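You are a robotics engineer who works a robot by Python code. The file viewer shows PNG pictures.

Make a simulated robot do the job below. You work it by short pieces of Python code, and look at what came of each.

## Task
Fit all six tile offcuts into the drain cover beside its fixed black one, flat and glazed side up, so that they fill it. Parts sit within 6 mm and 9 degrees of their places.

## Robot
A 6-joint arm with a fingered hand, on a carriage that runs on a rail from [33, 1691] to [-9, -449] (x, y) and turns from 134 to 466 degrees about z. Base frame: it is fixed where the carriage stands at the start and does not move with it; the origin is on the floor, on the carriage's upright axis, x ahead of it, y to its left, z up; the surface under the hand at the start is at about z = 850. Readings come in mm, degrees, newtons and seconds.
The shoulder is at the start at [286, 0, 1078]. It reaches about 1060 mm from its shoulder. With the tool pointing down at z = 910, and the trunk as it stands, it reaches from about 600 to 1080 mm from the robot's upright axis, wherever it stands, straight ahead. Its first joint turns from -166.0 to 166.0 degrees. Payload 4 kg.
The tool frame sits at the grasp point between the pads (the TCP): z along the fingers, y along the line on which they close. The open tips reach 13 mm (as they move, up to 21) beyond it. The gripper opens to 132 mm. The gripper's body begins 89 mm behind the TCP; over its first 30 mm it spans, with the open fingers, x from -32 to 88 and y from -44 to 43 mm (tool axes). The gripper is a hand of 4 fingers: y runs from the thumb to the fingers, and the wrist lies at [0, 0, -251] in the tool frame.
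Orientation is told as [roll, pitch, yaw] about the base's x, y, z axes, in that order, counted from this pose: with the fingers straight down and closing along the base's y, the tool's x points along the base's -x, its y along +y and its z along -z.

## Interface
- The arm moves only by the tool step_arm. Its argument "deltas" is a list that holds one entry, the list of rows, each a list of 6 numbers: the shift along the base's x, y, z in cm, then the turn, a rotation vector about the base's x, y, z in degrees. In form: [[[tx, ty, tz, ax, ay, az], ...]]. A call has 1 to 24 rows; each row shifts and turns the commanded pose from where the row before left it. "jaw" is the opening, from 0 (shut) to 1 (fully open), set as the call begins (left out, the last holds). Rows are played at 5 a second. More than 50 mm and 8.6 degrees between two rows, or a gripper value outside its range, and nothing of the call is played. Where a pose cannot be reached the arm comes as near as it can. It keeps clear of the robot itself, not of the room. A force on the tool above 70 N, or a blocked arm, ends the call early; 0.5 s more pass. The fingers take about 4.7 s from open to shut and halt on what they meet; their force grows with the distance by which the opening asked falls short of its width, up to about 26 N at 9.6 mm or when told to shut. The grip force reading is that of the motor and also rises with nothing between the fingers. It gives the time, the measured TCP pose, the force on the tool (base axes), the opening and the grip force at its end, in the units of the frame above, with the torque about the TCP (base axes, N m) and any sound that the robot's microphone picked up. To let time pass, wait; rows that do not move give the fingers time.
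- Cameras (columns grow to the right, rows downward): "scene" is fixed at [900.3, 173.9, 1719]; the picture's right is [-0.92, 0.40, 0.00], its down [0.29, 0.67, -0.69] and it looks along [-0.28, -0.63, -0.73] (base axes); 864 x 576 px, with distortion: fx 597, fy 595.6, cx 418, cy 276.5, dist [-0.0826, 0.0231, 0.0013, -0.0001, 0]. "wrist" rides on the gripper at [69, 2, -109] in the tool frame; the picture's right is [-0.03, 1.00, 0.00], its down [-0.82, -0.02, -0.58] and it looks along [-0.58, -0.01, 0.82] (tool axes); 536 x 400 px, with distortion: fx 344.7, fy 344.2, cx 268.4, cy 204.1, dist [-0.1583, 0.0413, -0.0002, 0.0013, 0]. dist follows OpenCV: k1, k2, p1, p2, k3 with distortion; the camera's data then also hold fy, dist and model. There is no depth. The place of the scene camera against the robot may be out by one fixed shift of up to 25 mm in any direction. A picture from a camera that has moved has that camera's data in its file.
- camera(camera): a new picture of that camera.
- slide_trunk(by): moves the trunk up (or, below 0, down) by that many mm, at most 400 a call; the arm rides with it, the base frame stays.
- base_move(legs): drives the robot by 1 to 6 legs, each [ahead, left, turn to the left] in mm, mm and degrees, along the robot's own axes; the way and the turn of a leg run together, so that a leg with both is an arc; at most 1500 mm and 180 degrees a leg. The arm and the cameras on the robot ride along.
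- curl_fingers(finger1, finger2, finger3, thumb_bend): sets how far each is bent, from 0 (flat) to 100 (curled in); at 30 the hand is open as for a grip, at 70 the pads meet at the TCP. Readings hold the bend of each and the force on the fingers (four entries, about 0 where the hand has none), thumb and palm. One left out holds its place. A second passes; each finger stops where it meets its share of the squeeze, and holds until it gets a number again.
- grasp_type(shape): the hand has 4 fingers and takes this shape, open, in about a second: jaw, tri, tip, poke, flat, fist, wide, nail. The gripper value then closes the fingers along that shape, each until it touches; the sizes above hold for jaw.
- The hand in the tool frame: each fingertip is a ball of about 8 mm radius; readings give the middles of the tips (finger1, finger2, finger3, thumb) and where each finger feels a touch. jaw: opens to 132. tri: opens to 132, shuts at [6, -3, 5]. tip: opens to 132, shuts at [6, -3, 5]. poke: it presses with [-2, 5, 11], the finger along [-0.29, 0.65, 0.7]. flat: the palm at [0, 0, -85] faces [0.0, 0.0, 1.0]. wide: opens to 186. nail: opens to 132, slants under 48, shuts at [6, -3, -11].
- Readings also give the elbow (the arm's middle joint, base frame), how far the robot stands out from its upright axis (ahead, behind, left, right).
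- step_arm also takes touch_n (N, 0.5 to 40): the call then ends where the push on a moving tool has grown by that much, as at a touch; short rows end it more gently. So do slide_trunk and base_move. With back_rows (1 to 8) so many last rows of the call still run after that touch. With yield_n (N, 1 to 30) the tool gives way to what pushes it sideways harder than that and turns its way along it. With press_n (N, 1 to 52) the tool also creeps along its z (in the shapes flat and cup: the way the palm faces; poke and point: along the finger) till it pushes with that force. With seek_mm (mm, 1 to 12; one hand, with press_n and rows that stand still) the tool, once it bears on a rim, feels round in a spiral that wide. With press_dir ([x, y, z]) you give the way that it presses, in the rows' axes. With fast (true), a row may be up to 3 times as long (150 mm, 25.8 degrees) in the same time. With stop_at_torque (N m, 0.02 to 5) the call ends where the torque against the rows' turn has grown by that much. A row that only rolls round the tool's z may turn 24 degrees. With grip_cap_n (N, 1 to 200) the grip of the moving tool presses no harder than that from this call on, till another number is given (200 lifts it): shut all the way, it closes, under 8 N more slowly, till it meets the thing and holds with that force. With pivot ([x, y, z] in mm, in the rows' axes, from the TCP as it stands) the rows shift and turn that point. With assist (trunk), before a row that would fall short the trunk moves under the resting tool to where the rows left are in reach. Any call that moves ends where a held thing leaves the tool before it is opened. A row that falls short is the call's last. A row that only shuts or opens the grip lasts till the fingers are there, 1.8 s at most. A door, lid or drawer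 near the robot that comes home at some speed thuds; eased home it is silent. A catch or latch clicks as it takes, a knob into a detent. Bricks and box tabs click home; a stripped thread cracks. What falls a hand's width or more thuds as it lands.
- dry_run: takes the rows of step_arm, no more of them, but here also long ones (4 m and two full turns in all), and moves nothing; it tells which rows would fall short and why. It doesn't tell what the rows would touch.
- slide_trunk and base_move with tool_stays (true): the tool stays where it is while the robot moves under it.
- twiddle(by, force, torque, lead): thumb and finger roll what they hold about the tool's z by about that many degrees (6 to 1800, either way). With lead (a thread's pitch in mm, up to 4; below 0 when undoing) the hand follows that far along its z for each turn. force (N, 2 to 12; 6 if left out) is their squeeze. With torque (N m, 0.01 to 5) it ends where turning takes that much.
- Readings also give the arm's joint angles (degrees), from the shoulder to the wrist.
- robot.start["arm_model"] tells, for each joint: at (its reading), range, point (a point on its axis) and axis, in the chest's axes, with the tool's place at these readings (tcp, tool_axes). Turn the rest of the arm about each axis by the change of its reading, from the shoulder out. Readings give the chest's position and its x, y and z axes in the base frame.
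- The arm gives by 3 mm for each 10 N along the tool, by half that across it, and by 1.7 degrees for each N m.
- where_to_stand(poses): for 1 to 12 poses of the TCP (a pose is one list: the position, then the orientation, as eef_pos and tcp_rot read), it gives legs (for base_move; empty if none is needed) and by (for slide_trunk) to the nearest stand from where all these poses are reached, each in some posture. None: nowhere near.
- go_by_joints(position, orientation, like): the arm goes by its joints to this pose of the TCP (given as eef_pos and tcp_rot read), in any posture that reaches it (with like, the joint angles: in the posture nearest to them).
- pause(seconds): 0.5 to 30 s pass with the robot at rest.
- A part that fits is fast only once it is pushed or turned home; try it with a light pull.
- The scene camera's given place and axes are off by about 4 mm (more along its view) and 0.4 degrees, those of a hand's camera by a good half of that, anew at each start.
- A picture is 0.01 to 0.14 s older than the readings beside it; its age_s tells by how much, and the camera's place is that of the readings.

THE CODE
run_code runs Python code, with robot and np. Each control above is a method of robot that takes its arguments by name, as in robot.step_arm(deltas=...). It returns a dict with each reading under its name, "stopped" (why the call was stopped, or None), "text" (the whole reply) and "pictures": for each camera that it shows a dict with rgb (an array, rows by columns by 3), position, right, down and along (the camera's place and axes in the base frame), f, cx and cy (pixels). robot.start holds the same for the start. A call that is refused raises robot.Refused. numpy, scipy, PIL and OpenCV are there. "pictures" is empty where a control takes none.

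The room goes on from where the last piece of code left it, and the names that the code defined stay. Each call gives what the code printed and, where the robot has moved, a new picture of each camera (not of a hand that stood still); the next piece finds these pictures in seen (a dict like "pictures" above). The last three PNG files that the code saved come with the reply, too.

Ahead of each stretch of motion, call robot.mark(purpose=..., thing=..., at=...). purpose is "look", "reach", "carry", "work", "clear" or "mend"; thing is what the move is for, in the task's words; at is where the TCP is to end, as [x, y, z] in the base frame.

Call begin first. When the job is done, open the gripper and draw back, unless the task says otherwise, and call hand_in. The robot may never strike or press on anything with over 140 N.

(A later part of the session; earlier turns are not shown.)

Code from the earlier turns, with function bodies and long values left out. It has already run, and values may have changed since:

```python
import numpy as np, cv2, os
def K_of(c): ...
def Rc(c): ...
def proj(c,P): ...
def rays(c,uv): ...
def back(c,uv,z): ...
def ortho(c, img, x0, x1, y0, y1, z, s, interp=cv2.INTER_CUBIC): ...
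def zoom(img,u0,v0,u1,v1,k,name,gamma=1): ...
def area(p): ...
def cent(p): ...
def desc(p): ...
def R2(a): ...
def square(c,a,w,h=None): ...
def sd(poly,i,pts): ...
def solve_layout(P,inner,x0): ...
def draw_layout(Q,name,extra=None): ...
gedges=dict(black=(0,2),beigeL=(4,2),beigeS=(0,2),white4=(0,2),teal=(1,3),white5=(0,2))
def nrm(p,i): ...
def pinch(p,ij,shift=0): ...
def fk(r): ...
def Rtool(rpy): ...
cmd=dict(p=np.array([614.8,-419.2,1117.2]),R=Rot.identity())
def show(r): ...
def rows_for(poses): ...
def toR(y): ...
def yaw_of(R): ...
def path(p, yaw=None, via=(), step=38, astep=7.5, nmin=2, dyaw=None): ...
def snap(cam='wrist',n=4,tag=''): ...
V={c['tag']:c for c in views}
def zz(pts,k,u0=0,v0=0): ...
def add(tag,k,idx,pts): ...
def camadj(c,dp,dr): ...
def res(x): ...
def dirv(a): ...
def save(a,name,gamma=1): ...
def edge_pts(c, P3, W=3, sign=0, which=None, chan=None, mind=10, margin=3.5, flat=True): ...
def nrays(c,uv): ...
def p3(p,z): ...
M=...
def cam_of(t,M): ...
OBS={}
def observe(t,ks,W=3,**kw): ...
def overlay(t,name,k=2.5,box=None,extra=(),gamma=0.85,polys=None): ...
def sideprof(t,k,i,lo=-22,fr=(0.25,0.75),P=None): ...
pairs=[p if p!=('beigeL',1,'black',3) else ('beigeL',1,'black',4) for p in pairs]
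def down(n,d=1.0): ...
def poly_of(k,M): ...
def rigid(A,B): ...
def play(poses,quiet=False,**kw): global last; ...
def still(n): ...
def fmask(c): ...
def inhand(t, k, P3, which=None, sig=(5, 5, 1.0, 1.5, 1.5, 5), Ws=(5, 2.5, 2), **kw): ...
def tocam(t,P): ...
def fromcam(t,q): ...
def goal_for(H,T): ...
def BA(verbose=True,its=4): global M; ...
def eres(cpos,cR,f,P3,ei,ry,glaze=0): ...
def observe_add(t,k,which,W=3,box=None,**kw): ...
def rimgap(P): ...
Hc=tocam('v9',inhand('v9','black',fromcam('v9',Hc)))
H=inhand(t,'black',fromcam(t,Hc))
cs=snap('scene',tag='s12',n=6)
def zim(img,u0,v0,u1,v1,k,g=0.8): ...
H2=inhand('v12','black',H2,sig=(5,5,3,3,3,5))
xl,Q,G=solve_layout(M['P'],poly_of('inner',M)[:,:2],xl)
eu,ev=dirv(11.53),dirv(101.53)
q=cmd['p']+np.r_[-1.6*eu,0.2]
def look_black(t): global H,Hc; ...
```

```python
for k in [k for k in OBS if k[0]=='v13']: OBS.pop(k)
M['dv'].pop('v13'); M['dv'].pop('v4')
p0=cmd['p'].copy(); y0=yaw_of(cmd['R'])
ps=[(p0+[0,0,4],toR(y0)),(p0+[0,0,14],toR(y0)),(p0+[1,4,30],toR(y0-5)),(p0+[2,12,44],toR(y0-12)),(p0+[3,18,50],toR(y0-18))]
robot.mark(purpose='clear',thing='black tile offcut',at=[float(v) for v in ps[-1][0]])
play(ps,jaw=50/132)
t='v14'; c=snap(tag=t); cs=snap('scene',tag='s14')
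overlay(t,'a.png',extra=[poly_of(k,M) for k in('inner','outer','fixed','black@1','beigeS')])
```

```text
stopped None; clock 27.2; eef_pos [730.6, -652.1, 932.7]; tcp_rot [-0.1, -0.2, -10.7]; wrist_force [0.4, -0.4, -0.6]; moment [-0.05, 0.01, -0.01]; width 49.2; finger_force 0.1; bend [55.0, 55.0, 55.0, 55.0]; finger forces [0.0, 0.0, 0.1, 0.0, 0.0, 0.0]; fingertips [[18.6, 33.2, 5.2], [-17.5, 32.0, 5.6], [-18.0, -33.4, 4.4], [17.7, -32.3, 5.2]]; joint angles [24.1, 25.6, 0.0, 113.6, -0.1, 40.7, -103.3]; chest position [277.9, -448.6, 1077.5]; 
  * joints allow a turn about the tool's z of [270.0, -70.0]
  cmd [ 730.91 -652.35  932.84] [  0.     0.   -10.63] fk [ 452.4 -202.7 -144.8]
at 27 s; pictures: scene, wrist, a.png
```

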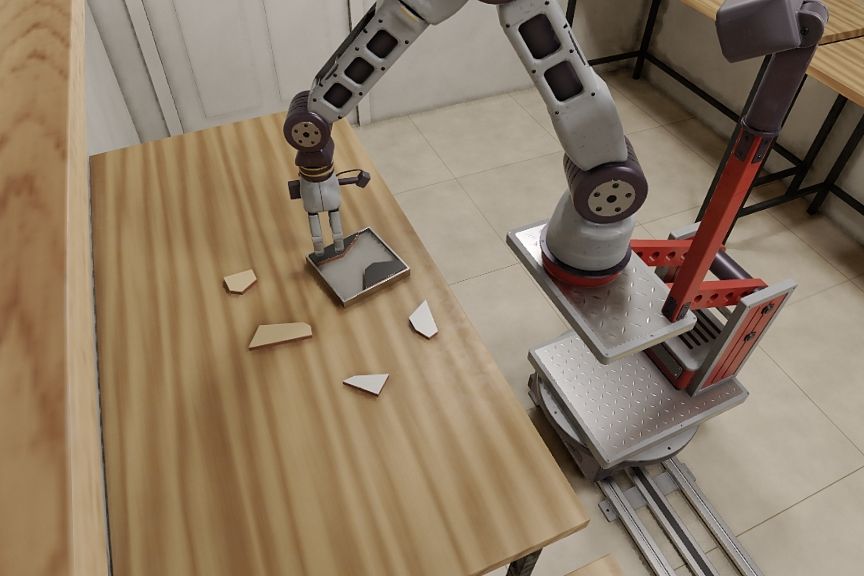

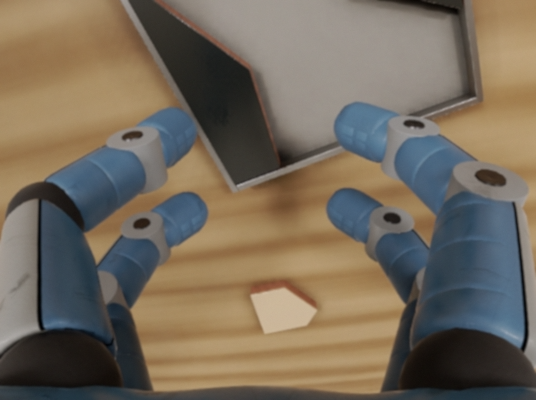

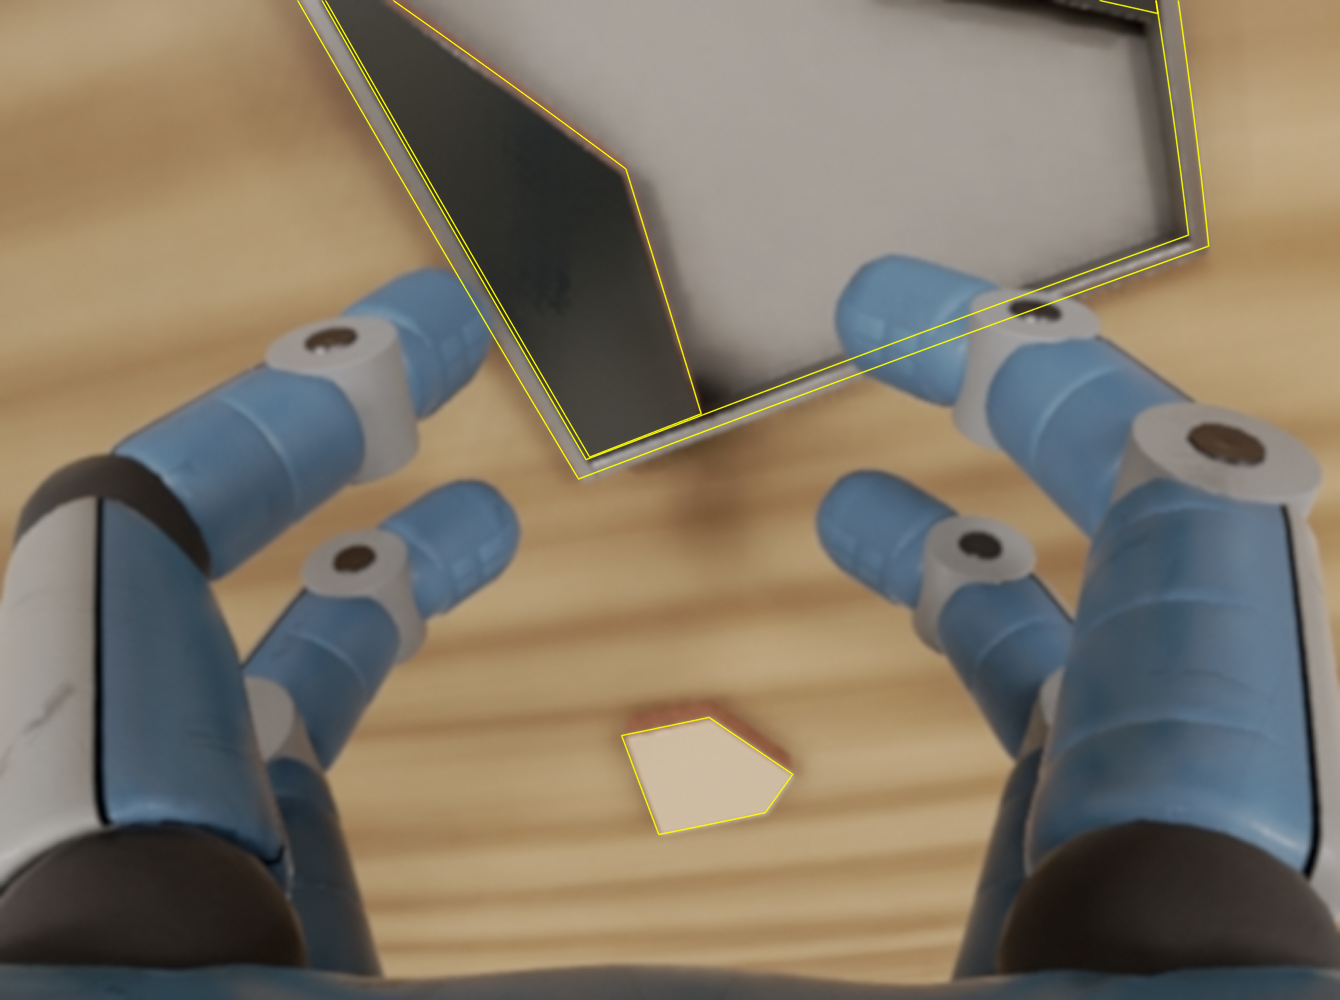

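```python
t='v14'
def obs_dark(t,k,which,W=3,box=None):
    c=cam_of(t,M); P=poly_of(k,M); A=P-c['position']; B=np.roll(A,-1,0); cr=(A[:,0]*B[:,1]-A[:,1]*B[:,0])/np.linalg.norm(B-A,axis=1)
    for i in which:
        if cr[i]<-12: observe_add(t,k,[i],W=W,box=box,chan=(2,-1,-1),mind=6)
        elif cr[i]>-3: observe_add(t,k,[i],W=W,box=box,mind=25)
for W in(4,2):
    observe(t,['beigeS',('outer',[1,2,3]),('inner',[2,3])],W=W); observe_add(t,'inner',[2],W=W,box=(285,90,470,170)); obs_dark(t,'black@1',[2,3],W=W); BA(W==2)
print(rimgap(poly_of('black@1',M)).round(2)); overlay(t,'b.png')
m,y,w,a,b=pinch(M['P']['beigeL'],gedges['beigeL']); print(m,y,w)
pre=np.r_[m-22*dirv(y),915]
robot.mark(purpose='reach',thing='long beige tile offcut',at=[float(v) for v in pre])
ps=path(pre,y,via=[[800,-580,955]],step=28,astep=8.5,dyaw=y-yaw_of(cmd['R'])); print(len(ps),robot.dry_run(deltas=[rows_for(ps)])['text'])
if len(ps)<=24:
    play(ps,jaw=60/132)
    t='v15'; c=snap(tag=t); cs=snap('scene',tag='s15')
    overlay(t,'a.png',extra=[poly_of(k,M) for k in('inner','outer','fixed','black@1','beigeL','white5','white4')])
```

```text
z [858.91 868.8  870.95] +- [0.74 0.78 0.82]
cov [ 683.3  -623.44   11.53  142.48  150.88] +- [0.51 0.54 0.12 0.29 0.3 ]
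sc [  4.5    3.84 -18.43   0.06  -0.12  -0.15] +- [2.58 1.82 2.79 0.09 0.1  0.12]
mount [ 0.92  1.42  1.05 -0.06 -0.11  0.04] +- [0.56 0.71 0.72 0.08 0.09 0.1 ]
{('v9', 'outer'): 0.61}
v14 [-1.46 -0.39  0.35 -0.08 -0.04  0.01]
[[ 24.71 139.9  139.86  83.74  34.51]
 [  0.1    0.2   28.57  36.42   9.69]
 [117.77   2.58   2.62  58.74 107.97]
 [142.38 142.28 113.91 106.06 132.79]]
[ 867.55988339 -521.97968147] -193.73829829497197 40.51837536446641
24 every row is in reach
fingertips at the last pose, as now bent (base frame): [[898.0, -563.0, 911.0], [863.0, -554.0, 910.0], [878.0, -490.0, 911.0], [913.0, -499.0, 911.0]]
stopped None; clock 32.5; eef_pos [888.1, -526.8, 916.6]; tcp_rot [0.2, -0.3, 166.2]; wrist_force [-0.2, 0.3, 0.5]; moment [0.01, 0.0, 0.0]; width 59.6; finger_force 0.0; bend [52.0, 52.0, 52.0, 52.0]; finger forces [0.1, 0.0, 0.1, 0.1, 0.1, 0.1]; fingertips [[18.0, 37.8, 5.1], [-17.8, 37.7, 5.6], [-17.8, -38.4, 4.4], [17.9, -38.3, 4.9]]; joint angles [7.3, 39.8, 0.0, 90.0, -0.2, 50.5, 96.6]; chest position [277.8, -448.5, 1077.5]; 
  * joints allow a turn about the tool's z of [70.0, -270.0]
  cmd [ 888.93 -527.2   915.  ] [  0.     0.   166.26] fk [ 610.3  -78.9 -161.1]
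at 32 s; pictures: scene, wrist, b.png, a.png
```

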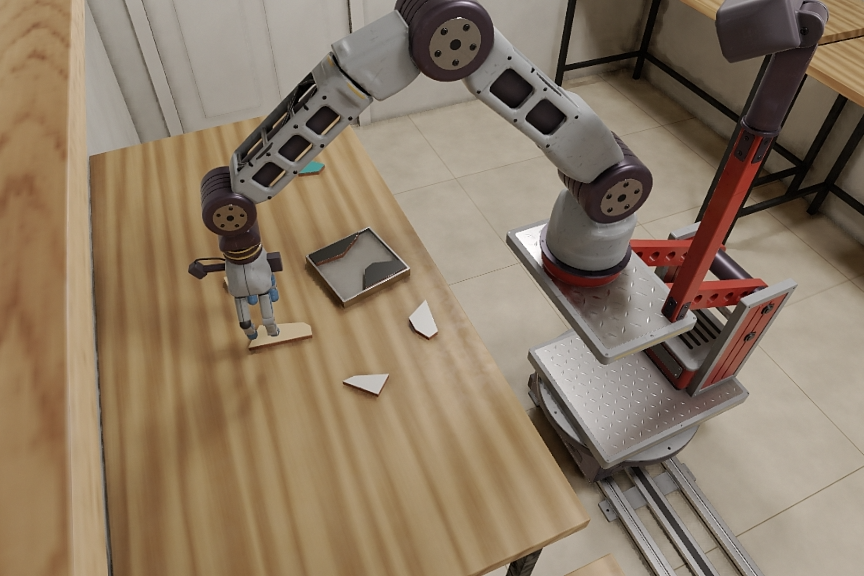

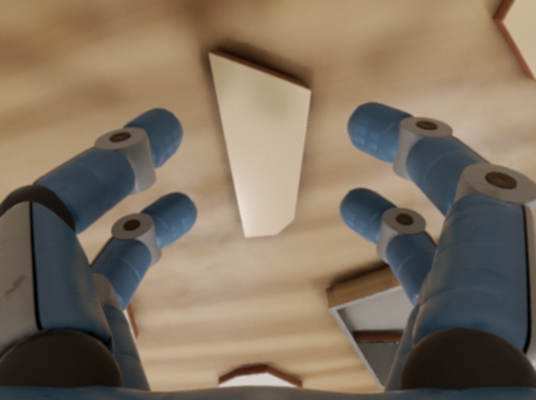

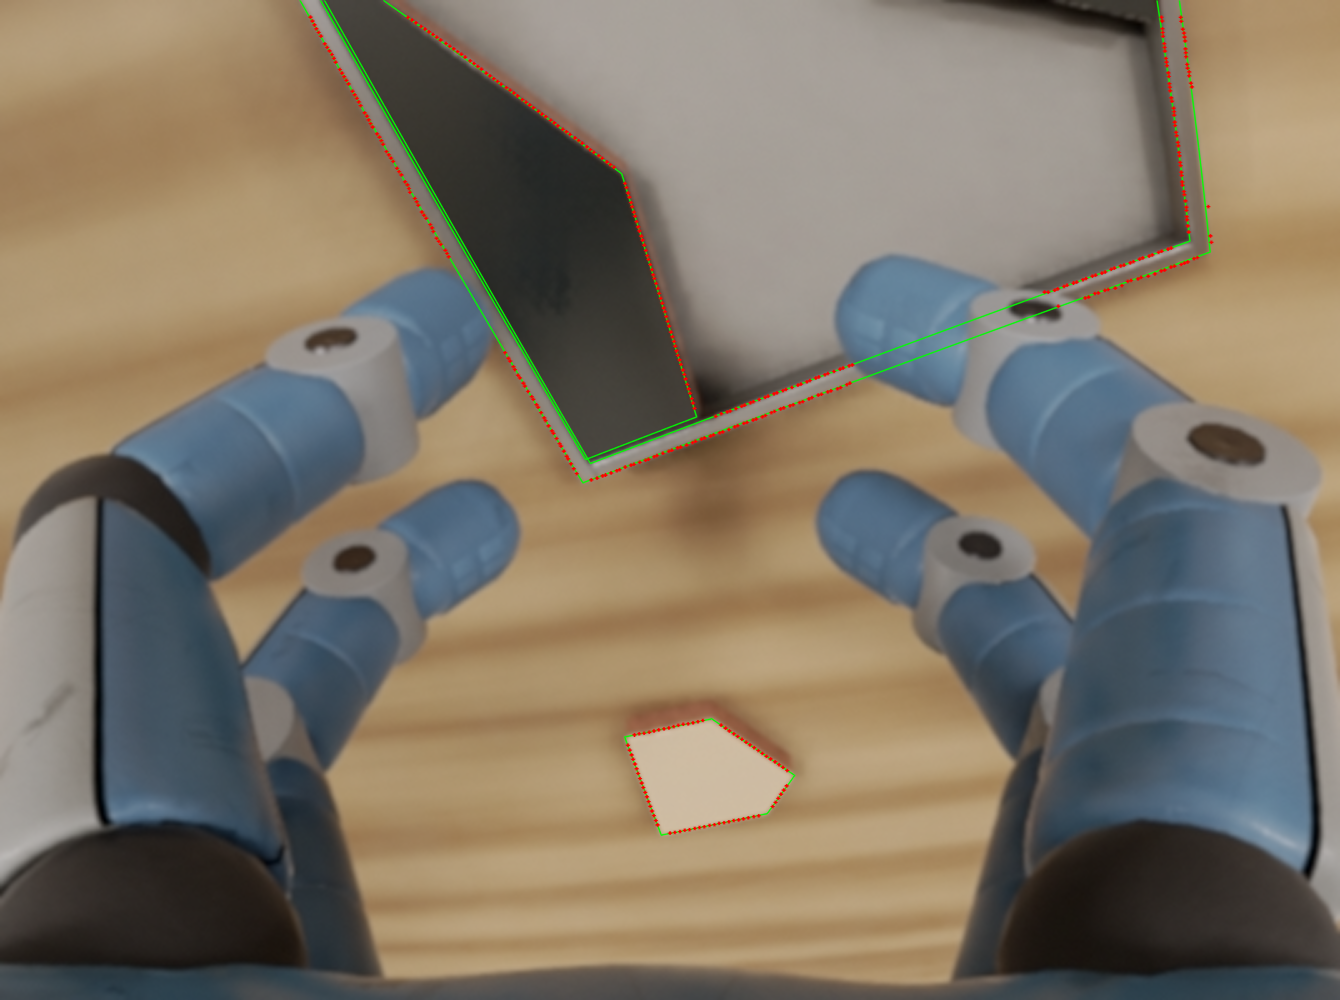

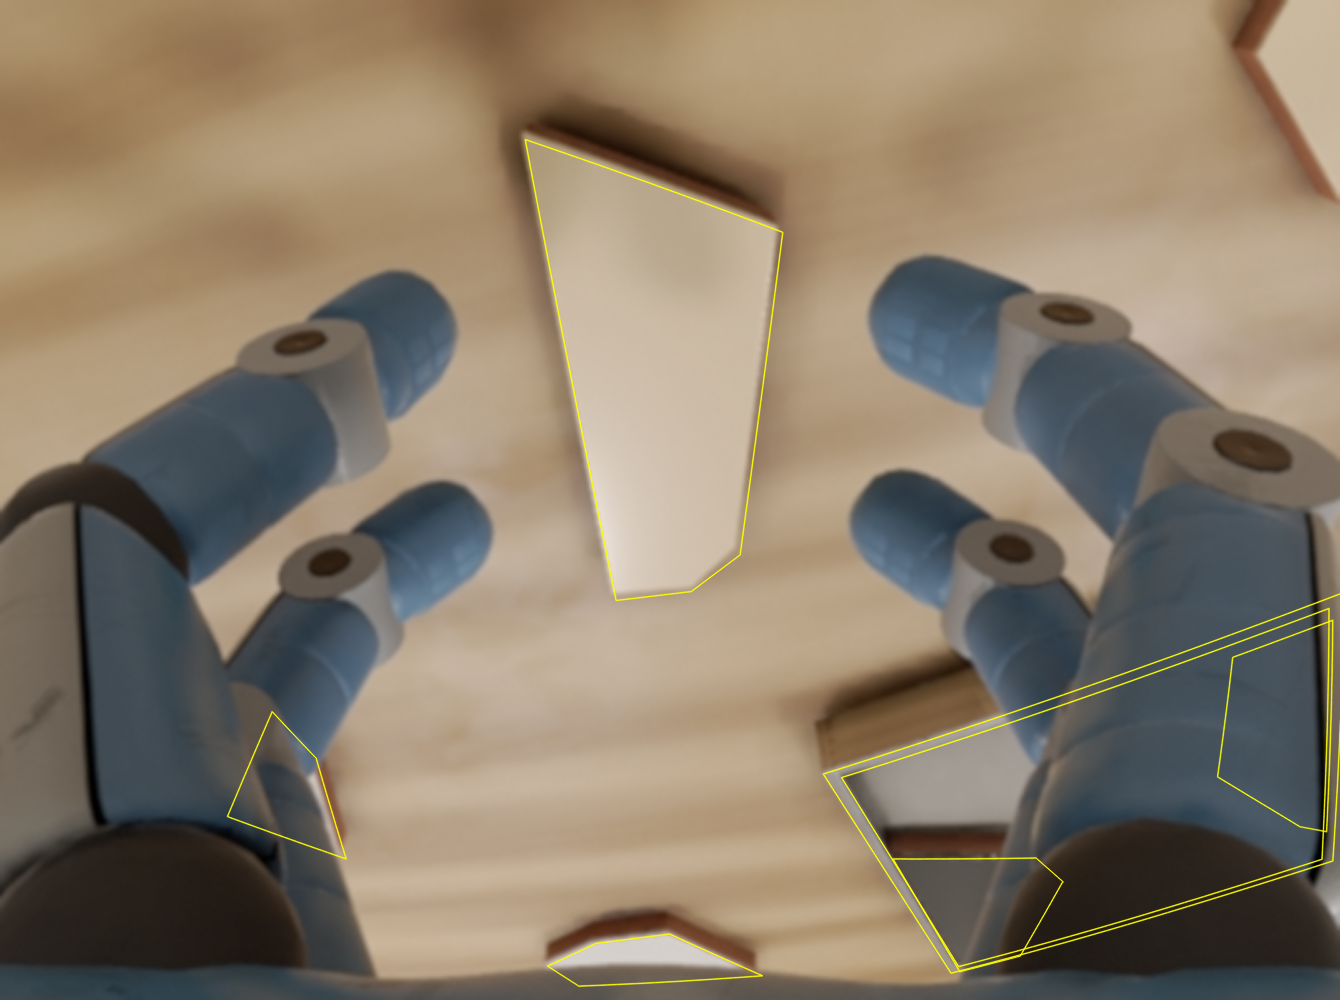

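```python
t='v15'
for W in(4.5,2):
    observe(t,['beigeL',('beigeS',[3,4])],W=W,mind=7)
    observe_add(t,'white5',[1,2,3],W=min(W,3),box=(215,360,310,384)); observe_add(t,'outer',[2],W=min(W,3),box=(332,280,395,315)); observe_add(t,'inner',[3],W=min(W,3),box=(335,312,378,378))
    observe_add(t,'fixed',[3],W=min(W,3),box=(362,335,397,350),chan=(2,-1,-1),mind=6)
    BA(W==2)
overlay(t,'a.png')
print(rimgap(poly_of('black@1',M)).round(2))
m,y,w,a,b=pinch(M['P']['beigeL'],gedges['beigeL']); print(m,y,w,desc(M['P']['beigeL']))
# where the fingers' middle lies in the camera frame (from v7: inner extremes of the four tips)
c=cam_of('v7',M); F=back(c,zz([(518,322),(806,322),(544,525),(794,525)],2.5),860.5); print(F.round(1),F.mean(0),V['v7']['cmd']['p'],np.linalg.norm(F[0]-F[2]),np.linalg.norm(F[1]-F[3]),np.linalg.norm(F[0]-F[1]))
for tt in M['dv']:
    c=cam_of(tt,M); d=V[tt]['cmd']; print(tt,(d['R'].inv().apply(c['position']-d['p'])).round(1))
overlay('s15','b.png',9,(295,215,420,315),extra=[poly_of(k,M) for k in('inner','black@1')])
```

```text
z [858.86 868.84 870.81] +- [0.74 0.75 0.75]
cov [ 683.85 -623.33   11.5   142.62  151.03] +- [0.31 0.35 0.1  0.24 0.25]
sc [  4.78   5.69 -17.92   0.02  -0.13  -0.12] +- [2.08 1.45 2.44 0.08 0.09 0.1 ]
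mount [ 1.18  1.79  1.22 -0.1  -0.15  0.03] +- [0.41 0.57 0.7  0.07 0.08 0.09]
{('v9', 'outer'): 0.63}
v15 [-0.42 -0.12 -0.74  0.14  0.09  0.13]
[[ 24.67 140.12 140.08  83.83  34.48]
 [  0.06   0.13  28.55  36.44   9.65]
 [117.95   2.49   2.53  58.78 108.13]
 [142.56 142.48 114.06 106.18 132.96]]
[ 868.23056752 -521.44297317] -193.77579928915097 40.12434010177142 area 3940 L [ 20.4  16.6  79.7  52.  113.7] ang [ 89.9 136.3 143.9 107.   62.9] dir [-98.6 -55.  -18.8  54.2 171.3]
[[ 570.1 -858.2  860.5]
 [ 609.2 -845.2  860.5]
 [ 582.2 -892.2  860.5]
 [ 621.5 -879.   860.5]] [ 595.7334128  -868.64349804  860.5       ] [ 596.96819051 -869.12174165  865.5       ] 36.109804666066815 35.965722669327526 41.19017368649509
v1 [-66.4   3.6 109.5]
v2 [-66.5   2.8 110.1]
v3 [-67.9   2.7 109. ]
v6 [-68.    2.1 109.5]
v7 [-67.2   2.3 110. ]
v8 [-67.1   1.9 107.8]
v9 [-66.8   3.1 109.3]
v10 [-66.9   3.6 110.1]
v11 [-67.5   3.3 110.4]
v12 [-67.5   3.2 110.3]
v14 [-67.9   4.  110.1]
v15 [-66.4   3.4 109.8]
at 32 s; pictures: a.png, b.png
```

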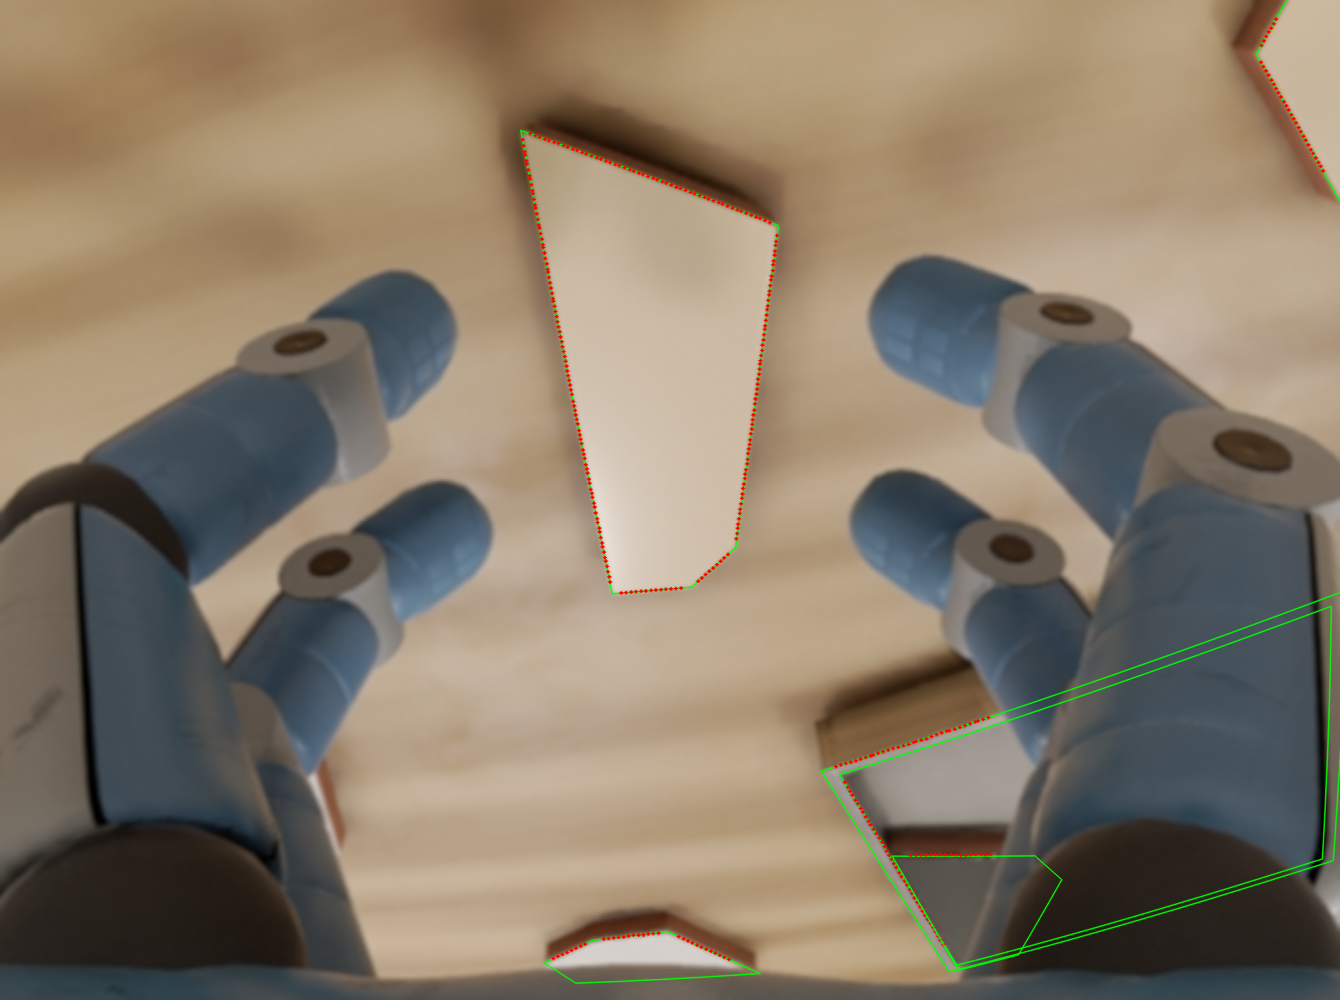

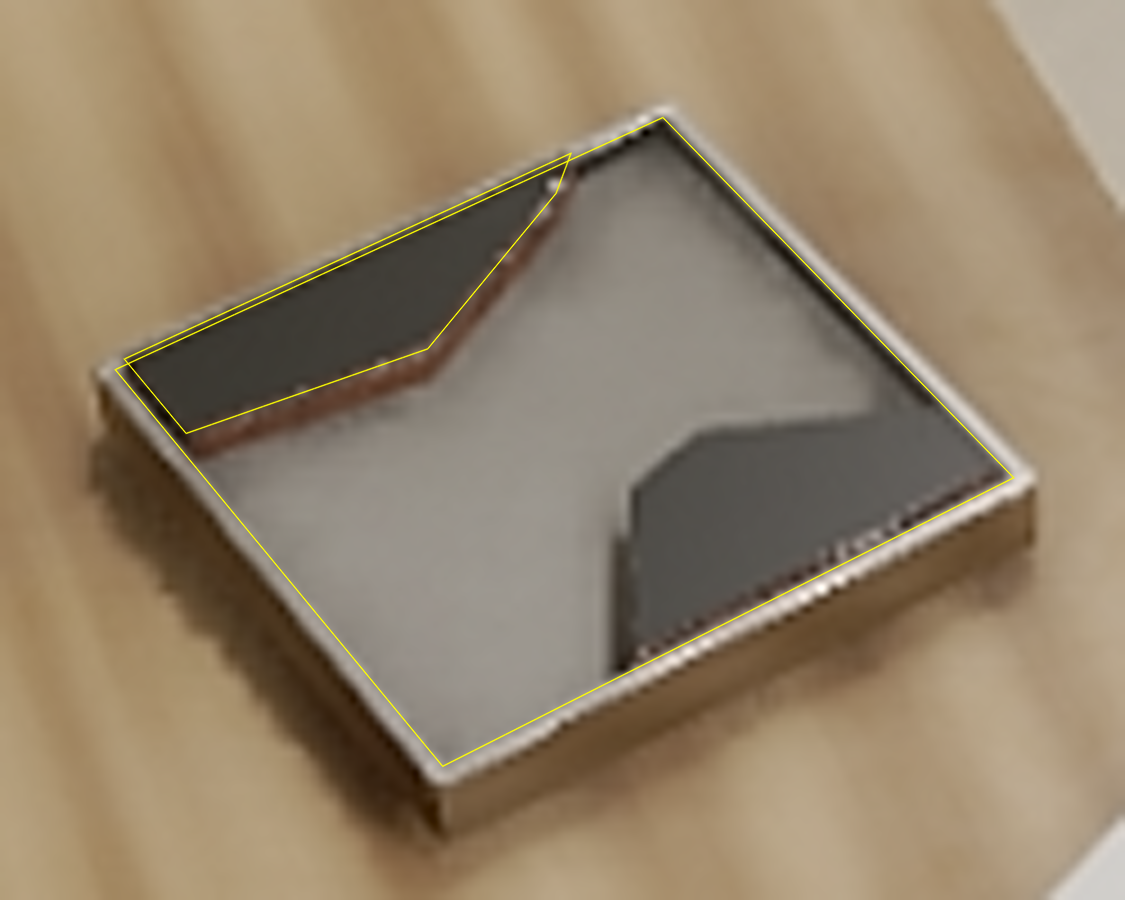

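```python
robot.mark(purpose='reach',thing='long beige tile offcut',at=[float(m[0]),float(m[1]),865.3])
play(path(np.r_[m,865.3],y,via=[np.r_[m,890]],step=16,nmin=5),jaw=52/132)
t='v16'; c=snap(tag=t); print(c['position'])
for W in(5,2):
    observe(t,['beigeL'],W=W,mind=7); BA(W==2)
def rel(t): d=V[t]['cmd']; return d['R'].inv().apply(cam_of(t,M)['position']-d['p']).round(1)
print(rel(t)); overlay(t,'a.png')
```

```text
stopped None; clock 34.0; eef_pos [867.2, -522.3, 865.2]; tcp_rot [0.3, -0.3, 166.3]; wrist_force [0.0, 0.2, 0.4]; moment [-0.02, -0.02, 0.02]; width 53.2; finger_force 0.0; bend [54.0, 54.0, 54.0, 54.0]; finger forces [0.0, 0.0, 0.1, 0.0, 0.1, 0.0]; fingertips [[18.1, 34.9, 4.6], [-17.6, 34.7, 5.8], [-18.3, -34.4, 5.0], [18.4, -34.3, 5.0]]; joint angles [7.0, 41.7, 0.0, 95.8, -0.2, 42.8, 96.9]; chest position [277.8, -448.5, 1077.5]; 
  * joints allow a turn about the tool's z of [70.0, -270.0]
  cmd [ 868.23 -521.44  865.3 ] [  0.     0.   166.22] fk [ 589.7  -73.  -211.6]
[ 934.2 -538.8  974.8]
z [858.85 868.85 870.82] +- [0.74 0.75 0.75]
cov [ 683.75 -623.16   11.53  142.63  151.05] +- [0.27 0.3  0.1  0.24 0.25]
sc [  4.25   6.09 -18.07   0.01  -0.13  -0.08] +- [2.04 1.39 2.42 0.08 0.09 0.09]
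mount [ 1.28  1.77  1.07 -0.09 -0.13  0.01] +- [0.38 0.55 0.7  0.06 0.08 0.09]
{('v9', 'outer'): 0.63}
v16 [ 0.36 -0.62  0.86 -0.02  0.03 -0.05]
[-66.6   2.9 110.5]
at 34 s; pictures: scene, wrist, a.png
```

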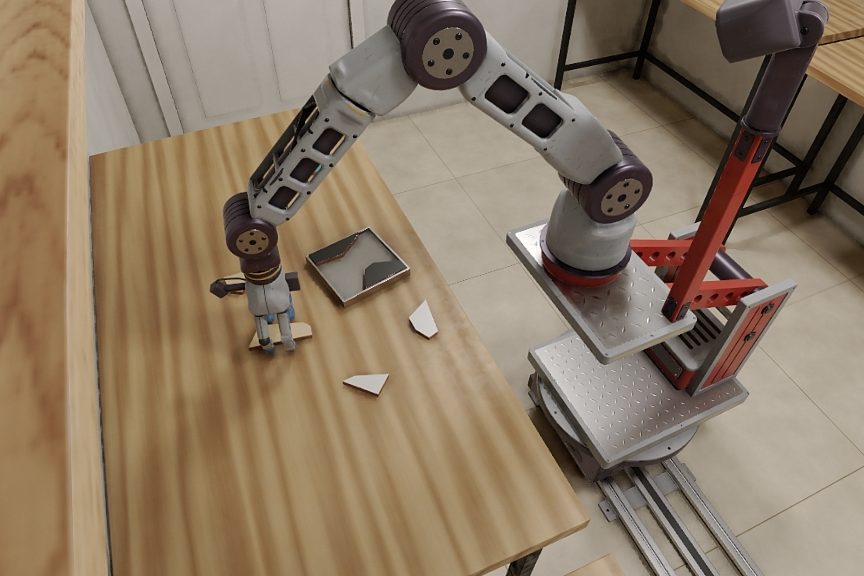

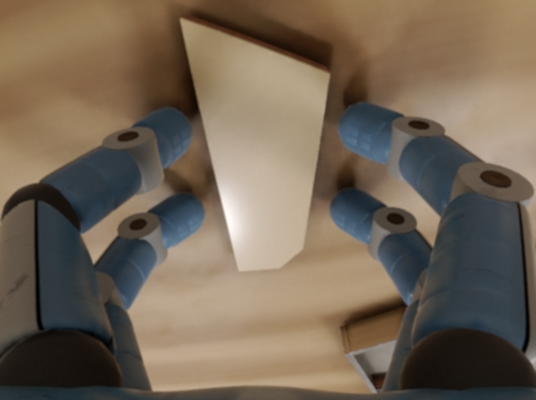

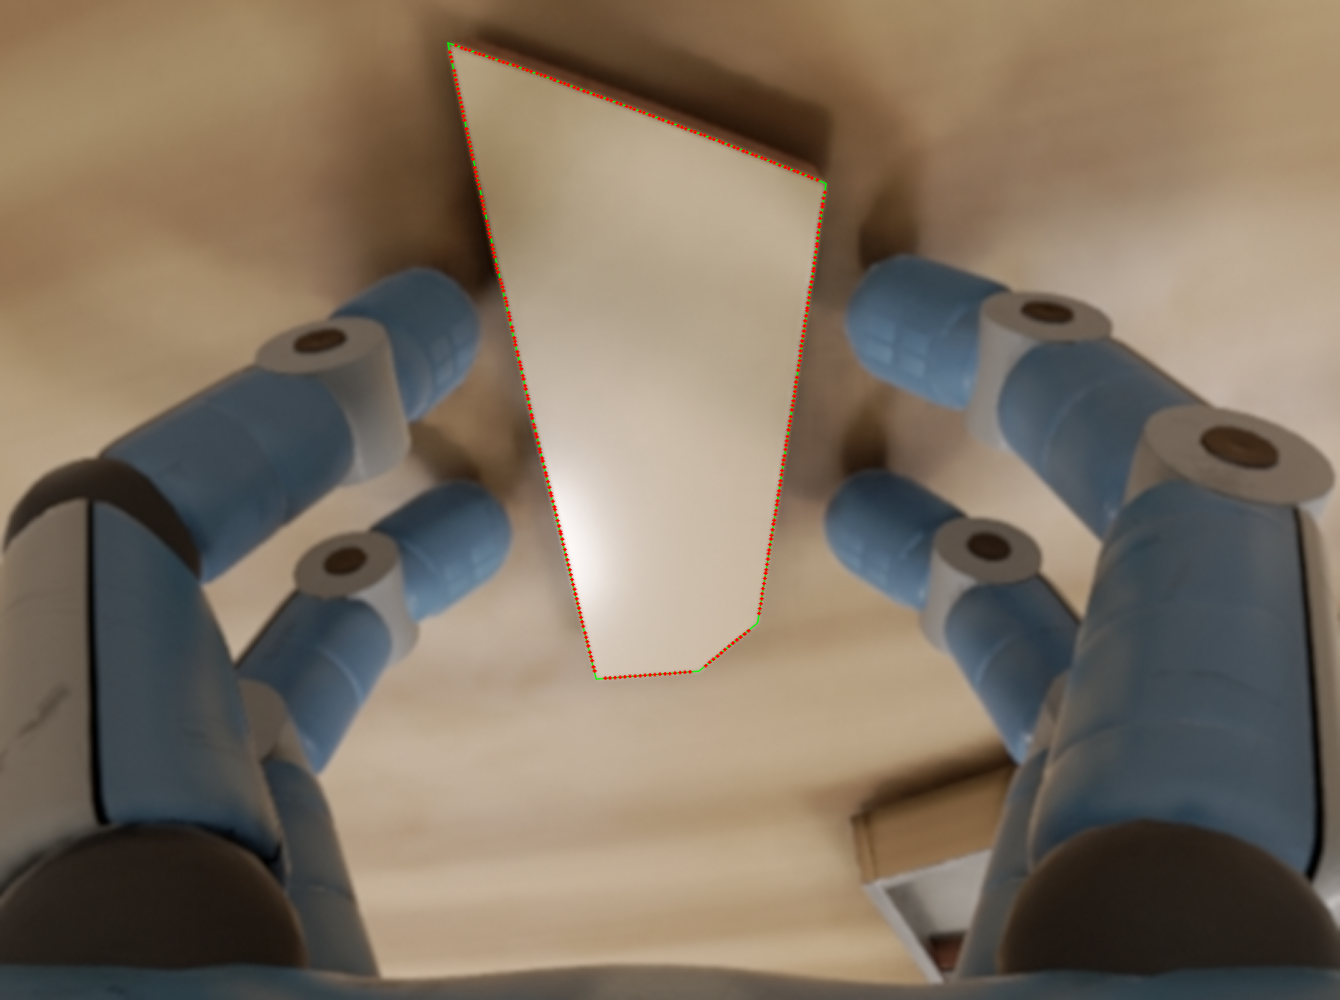

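```python
q=cmd['p']+[0,0,-1.2]
play([(q,cmd['R'])]*4,jaw=0,grip_cap_n=8)
t='v17'; c=snap(tag=t); print(c['position'])
observe_add('v16','outer',[2],W=3,box=(348,335,398,360)); observe_add('v16','inner',[3],W=3,box=(352,358,378,385))
M['placed']['beigeL@t1']=np.r_[cent(M['P']['beigeL']),0]
for W in(5,2):
    observe(t,['beigeL@t1'],W=W,mind=7); observe_add(t,'outer',[2],W=3,box=(348,335,398,362)); observe_add(t,'inner',[3],W=3,box=(352,358,378,385)); BA(W==2)
print(rel(t),cam_of(t,M)['position'],M['placed']); overlay(t,'a.png')
```

```text
stopped None; clock 35.3; eef_pos [867.1, -521.6, 864.7]; tcp_rot [0.3, -0.3, 166.3]; wrist_force [0.1, -0.3, -0.6]; moment [0.0, 0.0, 0.03]; width 38.7; finger_force 7.5; bend [57.0, 60.0, 59.0, 58.0]; finger forces [0.3, 1.4, 1.2, 0.0, 0.5, 0.1]; fingertips [[18.6, 29.2, 5.7], [-18.0, 23.9, 5.6], [-17.8, -25.6, 5.0], [18.5, -27.6, 5.1]]; joint angles [7.0, 41.8, 0.0, 95.8, -0.2, 42.7, 96.9]; chest position [277.8, -448.5, 1077.5]; 
  * mean force [-0.1, 0.23, 0.16]
  * touch [[18.8, 22.5, 6.2], [-17.4, 17.9, 5.5], [-18.1, -18.6, 6.1], [18.5, -21.0, 6.1]]
  * joints allow a turn about the tool's z of [70.0, -270.0]
  cmd [ 868.23 -521.44  864.1 ] [  0.     0.   166.22] fk [ 589.8  -73.  -212.6]
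[ 934.6 -539.   974.3]
z [858.83 868.95 870.87] +- [0.74 0.75 0.75]
cov [ 683.72 -623.14   11.54  142.57  151.  ] +- [0.26 0.28 0.1  0.23 0.24]
sc [  4.27   6.17 -18.3    0.    -0.11  -0.07] +- [2.02 1.36 2.41 0.08 0.09 0.09]
mount [ 1.32  1.87  1.06 -0.07 -0.13 -0.  ] +- [0.36 0.54 0.69 0.06 0.08 0.08]
{('v9', 'outer'): 0.64}
v17 [ 0.15 -0.16  0.14  0.01  0.02  0.01]
[-66.7   2.6 110.6] [ 932.3463201  -539.86889996  974.66836599] {'black@t1': array([ 591.0456647 , -857.64135095,  -24.99606869]), 'black@1': array([ 715.19312751, -674.36386218,   53.00752776]), 'beigeL@t1': array([ 868.35472269, -520.48120033,   -1.15881522])}
at 35 s; pictures: scene, wrist, a.png
```

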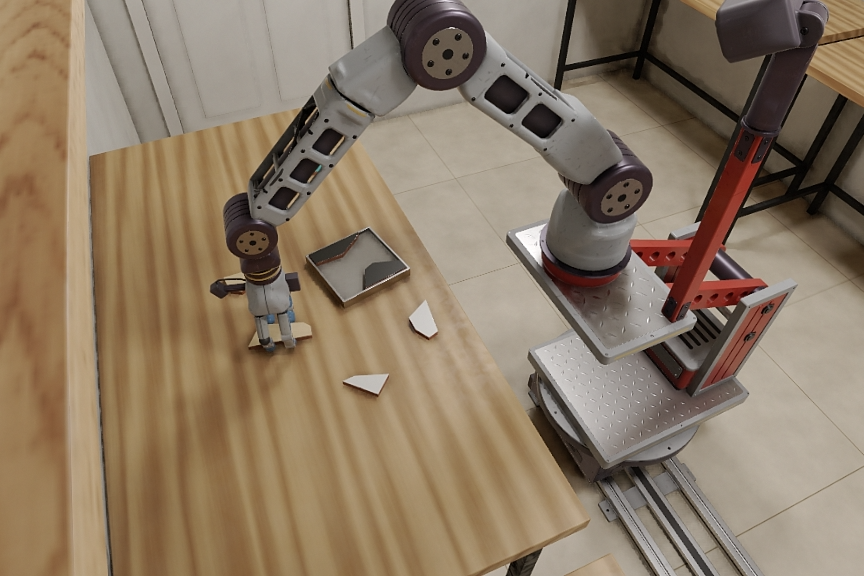

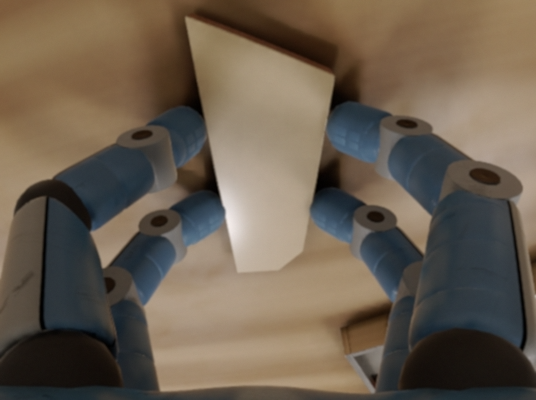

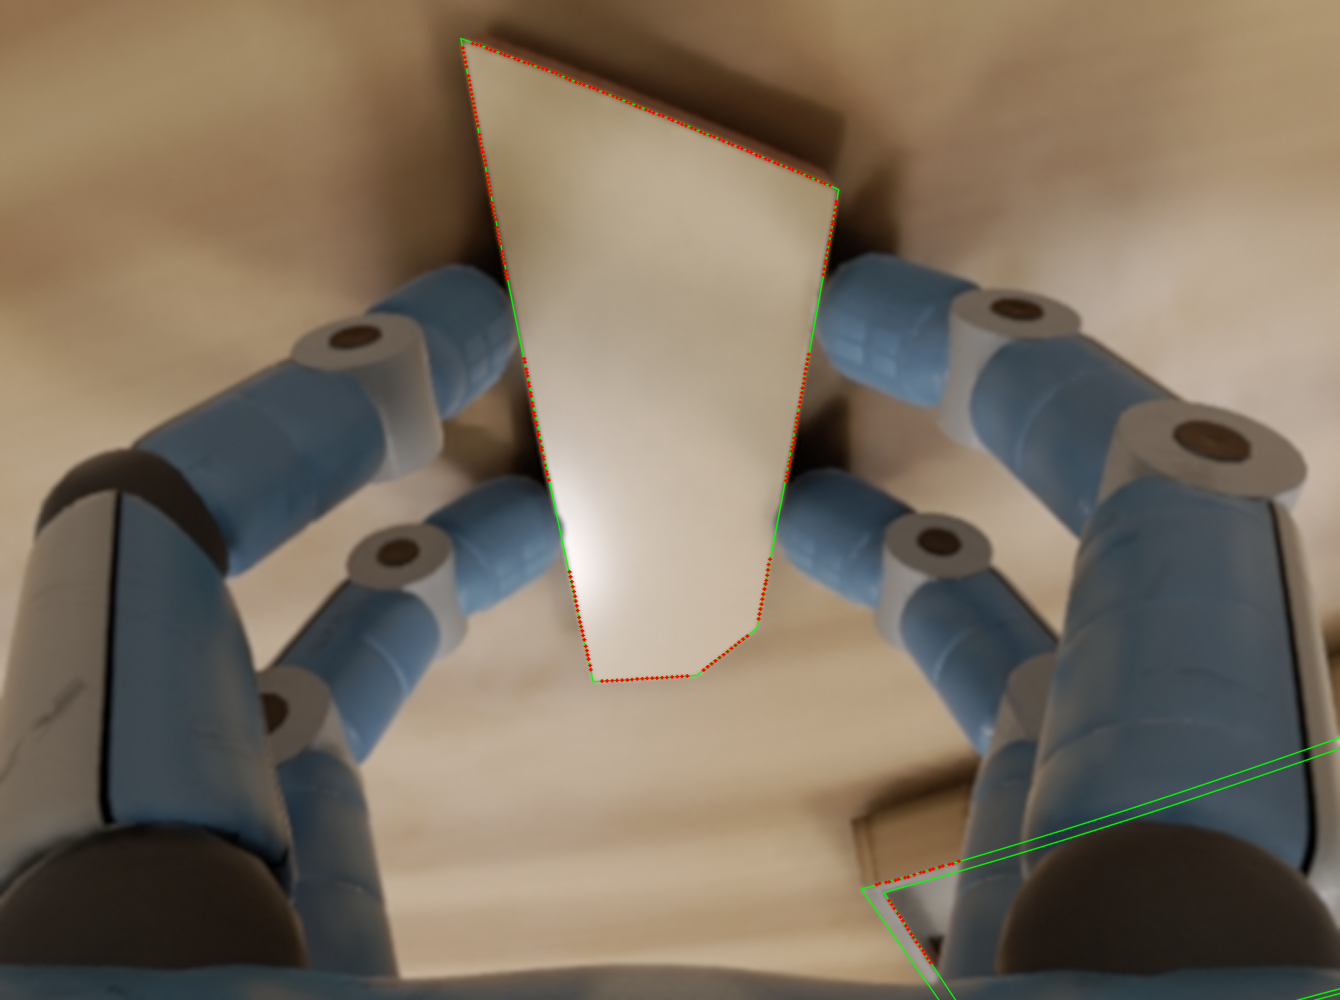

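```python
play(still(2),jaw=0,grip_cap_n=10)
t='v18'; c=snap(tag=t); print(c['position']); M['dv'][t]=M['dv']['v17'].copy()
print(np.abs(c['rgb']-V['v17']['rgb']).mean())
```

```text
stopped None; clock 35.8; eef_pos [867.1, -521.7, 864.3]; tcp_rot [0.3, -0.2, 166.3]; wrist_force [0.8, -0.2, 0.0]; moment [0.02, -0.01, -0.01]; width 37.2; finger_force 10.3; bend [59.0, 61.0, 60.0, 58.0]; finger forces [7.2, 8.7, 8.0, 0.0, 7.9, 0.0]; fingertips [[18.3, 27.4, 5.2], [-17.7, 22.8, 4.8], [-18.7, -25.1, 4.7], [18.5, -27.5, 5.4]]; joint angles [7.0, 41.8, 0.0, 95.8, -0.2, 42.6, 96.9]; chest position [277.8, -448.5, 1077.5]; 
  * mean force [0.12, -0.08, 0.28]
  * touch [[19.1, 22.6, 5.1], [-18.3, 17.4, 5.0], [-18.6, -19.4, 5.6], [18.9, -20.7, 5.2]]
  * joints allow a turn about the tool's z of [70.0, -270.0]
  cmd [ 868.23 -521.44  864.1 ] [  0.     0.   166.22] fk [ 590.2  -73.1 -212.6]
[ 934.6 -539.2  973.9]
5.7540674
at 36 s; pictures: scene, wrist
```

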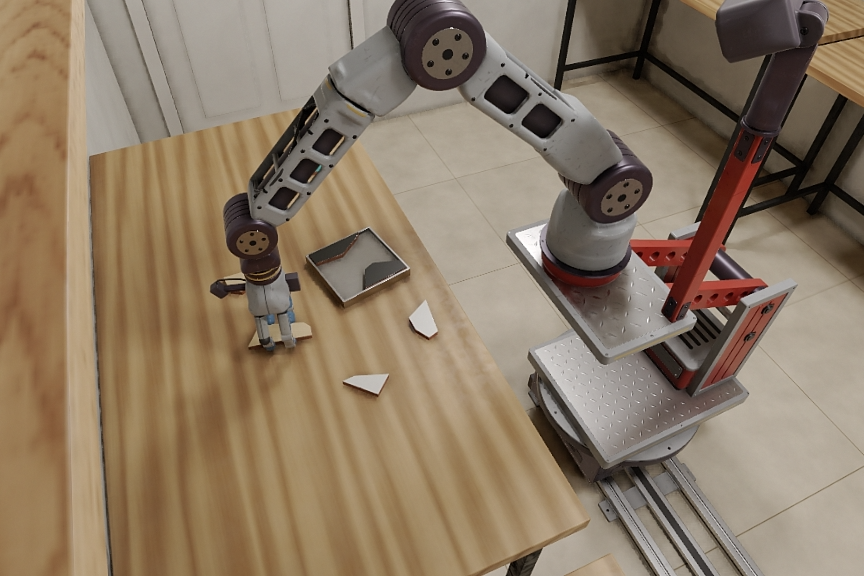

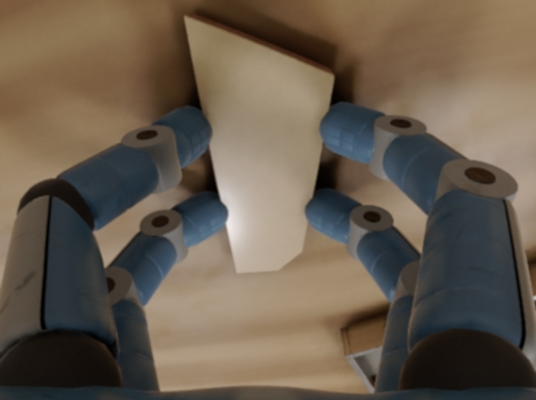

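```python
H=inhand('v18','beigeL',poly_of('beigeL@t1',M),sig=(5,5,1,1,1,5),mind=7); Hc=tocam('v18',H); M['dv'].pop('v18')
xl,Q,G=solve_layout(M['P'],poly_of('inner',M)[:,:2],xl); print(xl.round(2))
PL={'black':'black@1'}
def current():
    C={k:poly_of(v,M)[:,:2] for k,v in PL.items()}; C['fixed']=M['P']['fixed']; C['rim']=poly_of('inner',M)[:,:2]; return C
def gaps_of(k,P,C=None,pr=True):
    C=dict(current() if C is None else C); C[k]=P[:,:2]; out=[]
    for a,i,b,j in pairs:
        if k in(a,b) and a in C and b in C:
            d=sd(C[b],j,C[a][[i,(i+1)%len(C[a])]]); d=-d if b=='rim' else d; out.append(d)
            if pr: print('  ',a,i,b,j,d.round(2))
    return np.array(out)
gaps_of('beigeL',Q['beigeL'])
g,gy=goal_for(H,Q['beigeL']); print(g,gy)
robot.mark(purpose='carry',thing='long beige tile offcut',at=[float(g[0]),float(g[1]),883])
ps=path(np.r_[g,891],gy,via=[cmd['p']+[0,0,80],np.r_[g,930]],step=30,astep=7.5); print(len(ps),[p[0].round(0) for p in ps])
play(ps)
t='v19'; c=snap(tag=t); print(c['position']); cs=snap('scene',tag='s19')
H=inhand(t,'beigeL',fromcam(t,Hc),mind=7)
overlay(t,'a.png',extra=[poly_of(k,M) for k in('inner','outer','fixed','black@1')]+[H])
```

```text
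inhand v18 [ 0.26  0.01  0.06  0.03 -0.1  -0.07] n [18 12 45 79 84] rms 0.18
[ 715.32 -672.37   52.85  636.56 -646.95  110.3   728.88 -627.92    4.38  727.67 -568.53  -32.03  701.   -589.6    84.85  676.11 -639.34    9.42    1.56
    1.71]
   beigeL 4 rim 0 [1.39 1.75]
   beigeL 0 rim 1 [1.72 1.69]
   beigeL 3 fixed 1 [1.7  1.65]
   beigeL 1 black 4 [3.08 2.84]
[ 637.59514126 -646.9529298 ] 277.76022929800916
17 [array([ 868., -522.,  870.]), array([ 864., -524.,  882.]), array([ 852., -531.,  896.]), array([ 836., -539.,  906.]), array([ 820., -548.,  912.]), array([ 803., -557.,  917.]), array([ 786., -566.,  920.]), array([ 768., -576.,  921.]), array([ 751., -585.,  922.]), array([ 733., -595.,  922.]), array([ 716., -604.,  921.]), array([ 699., -614.,  919.]), array([ 681., -623.,  916.]), array([ 664., -632.,  912.]), array([ 648., -641.,  905.]), array([ 639., -646.,  896.]), array([ 638., -647.,  891.])]
stopped None; clock 39.7; eef_pos [636.5, -645.8, 892.7]; tcp_rot [0.1, 0.1, -82.2]; wrist_force [-0.7, 0.6, -0.9]; moment [0.01, 0.03, -0.02]; width 37.1; finger_force 10.4; bend [59.0, 61.0, 60.0, 58.0]; finger forces [7.3, 8.8, 8.2, 0.0, 7.7, 0.0]; fingertips [[18.3, 27.4, 5.2], [-17.7, 22.8, 4.8], [-18.7, -25.1, 4.7], [18.5, -27.5, 5.4]]; joint angles [28.9, 22.1, 0.0, 129.6, 0.2, 28.2, -36.9]; chest position [277.8, -448.5, 1077.5]; 
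  * touch [[18.9, 22.6, 5.0], [-18.0, 18.2, 4.8], [-17.9, -18.8, 4.8], [18.9, -21.3, 4.6]]
  * joints allow a turn about the tool's z of [210.0, -130.0]
  cmd [ 637.6  -646.95  891.  ] [  0.     0.   -82.24] fk [ 359.7 -198.1 -185.6]
[ 629.7 -577.9 1001.1]
inhand v19 [-0.55  0.87  2.01  1.09 -0.44  0.22] n [18 12 38 79 46] rms 0.34
at 40 s; pictures: scene, wrist, a.png
```

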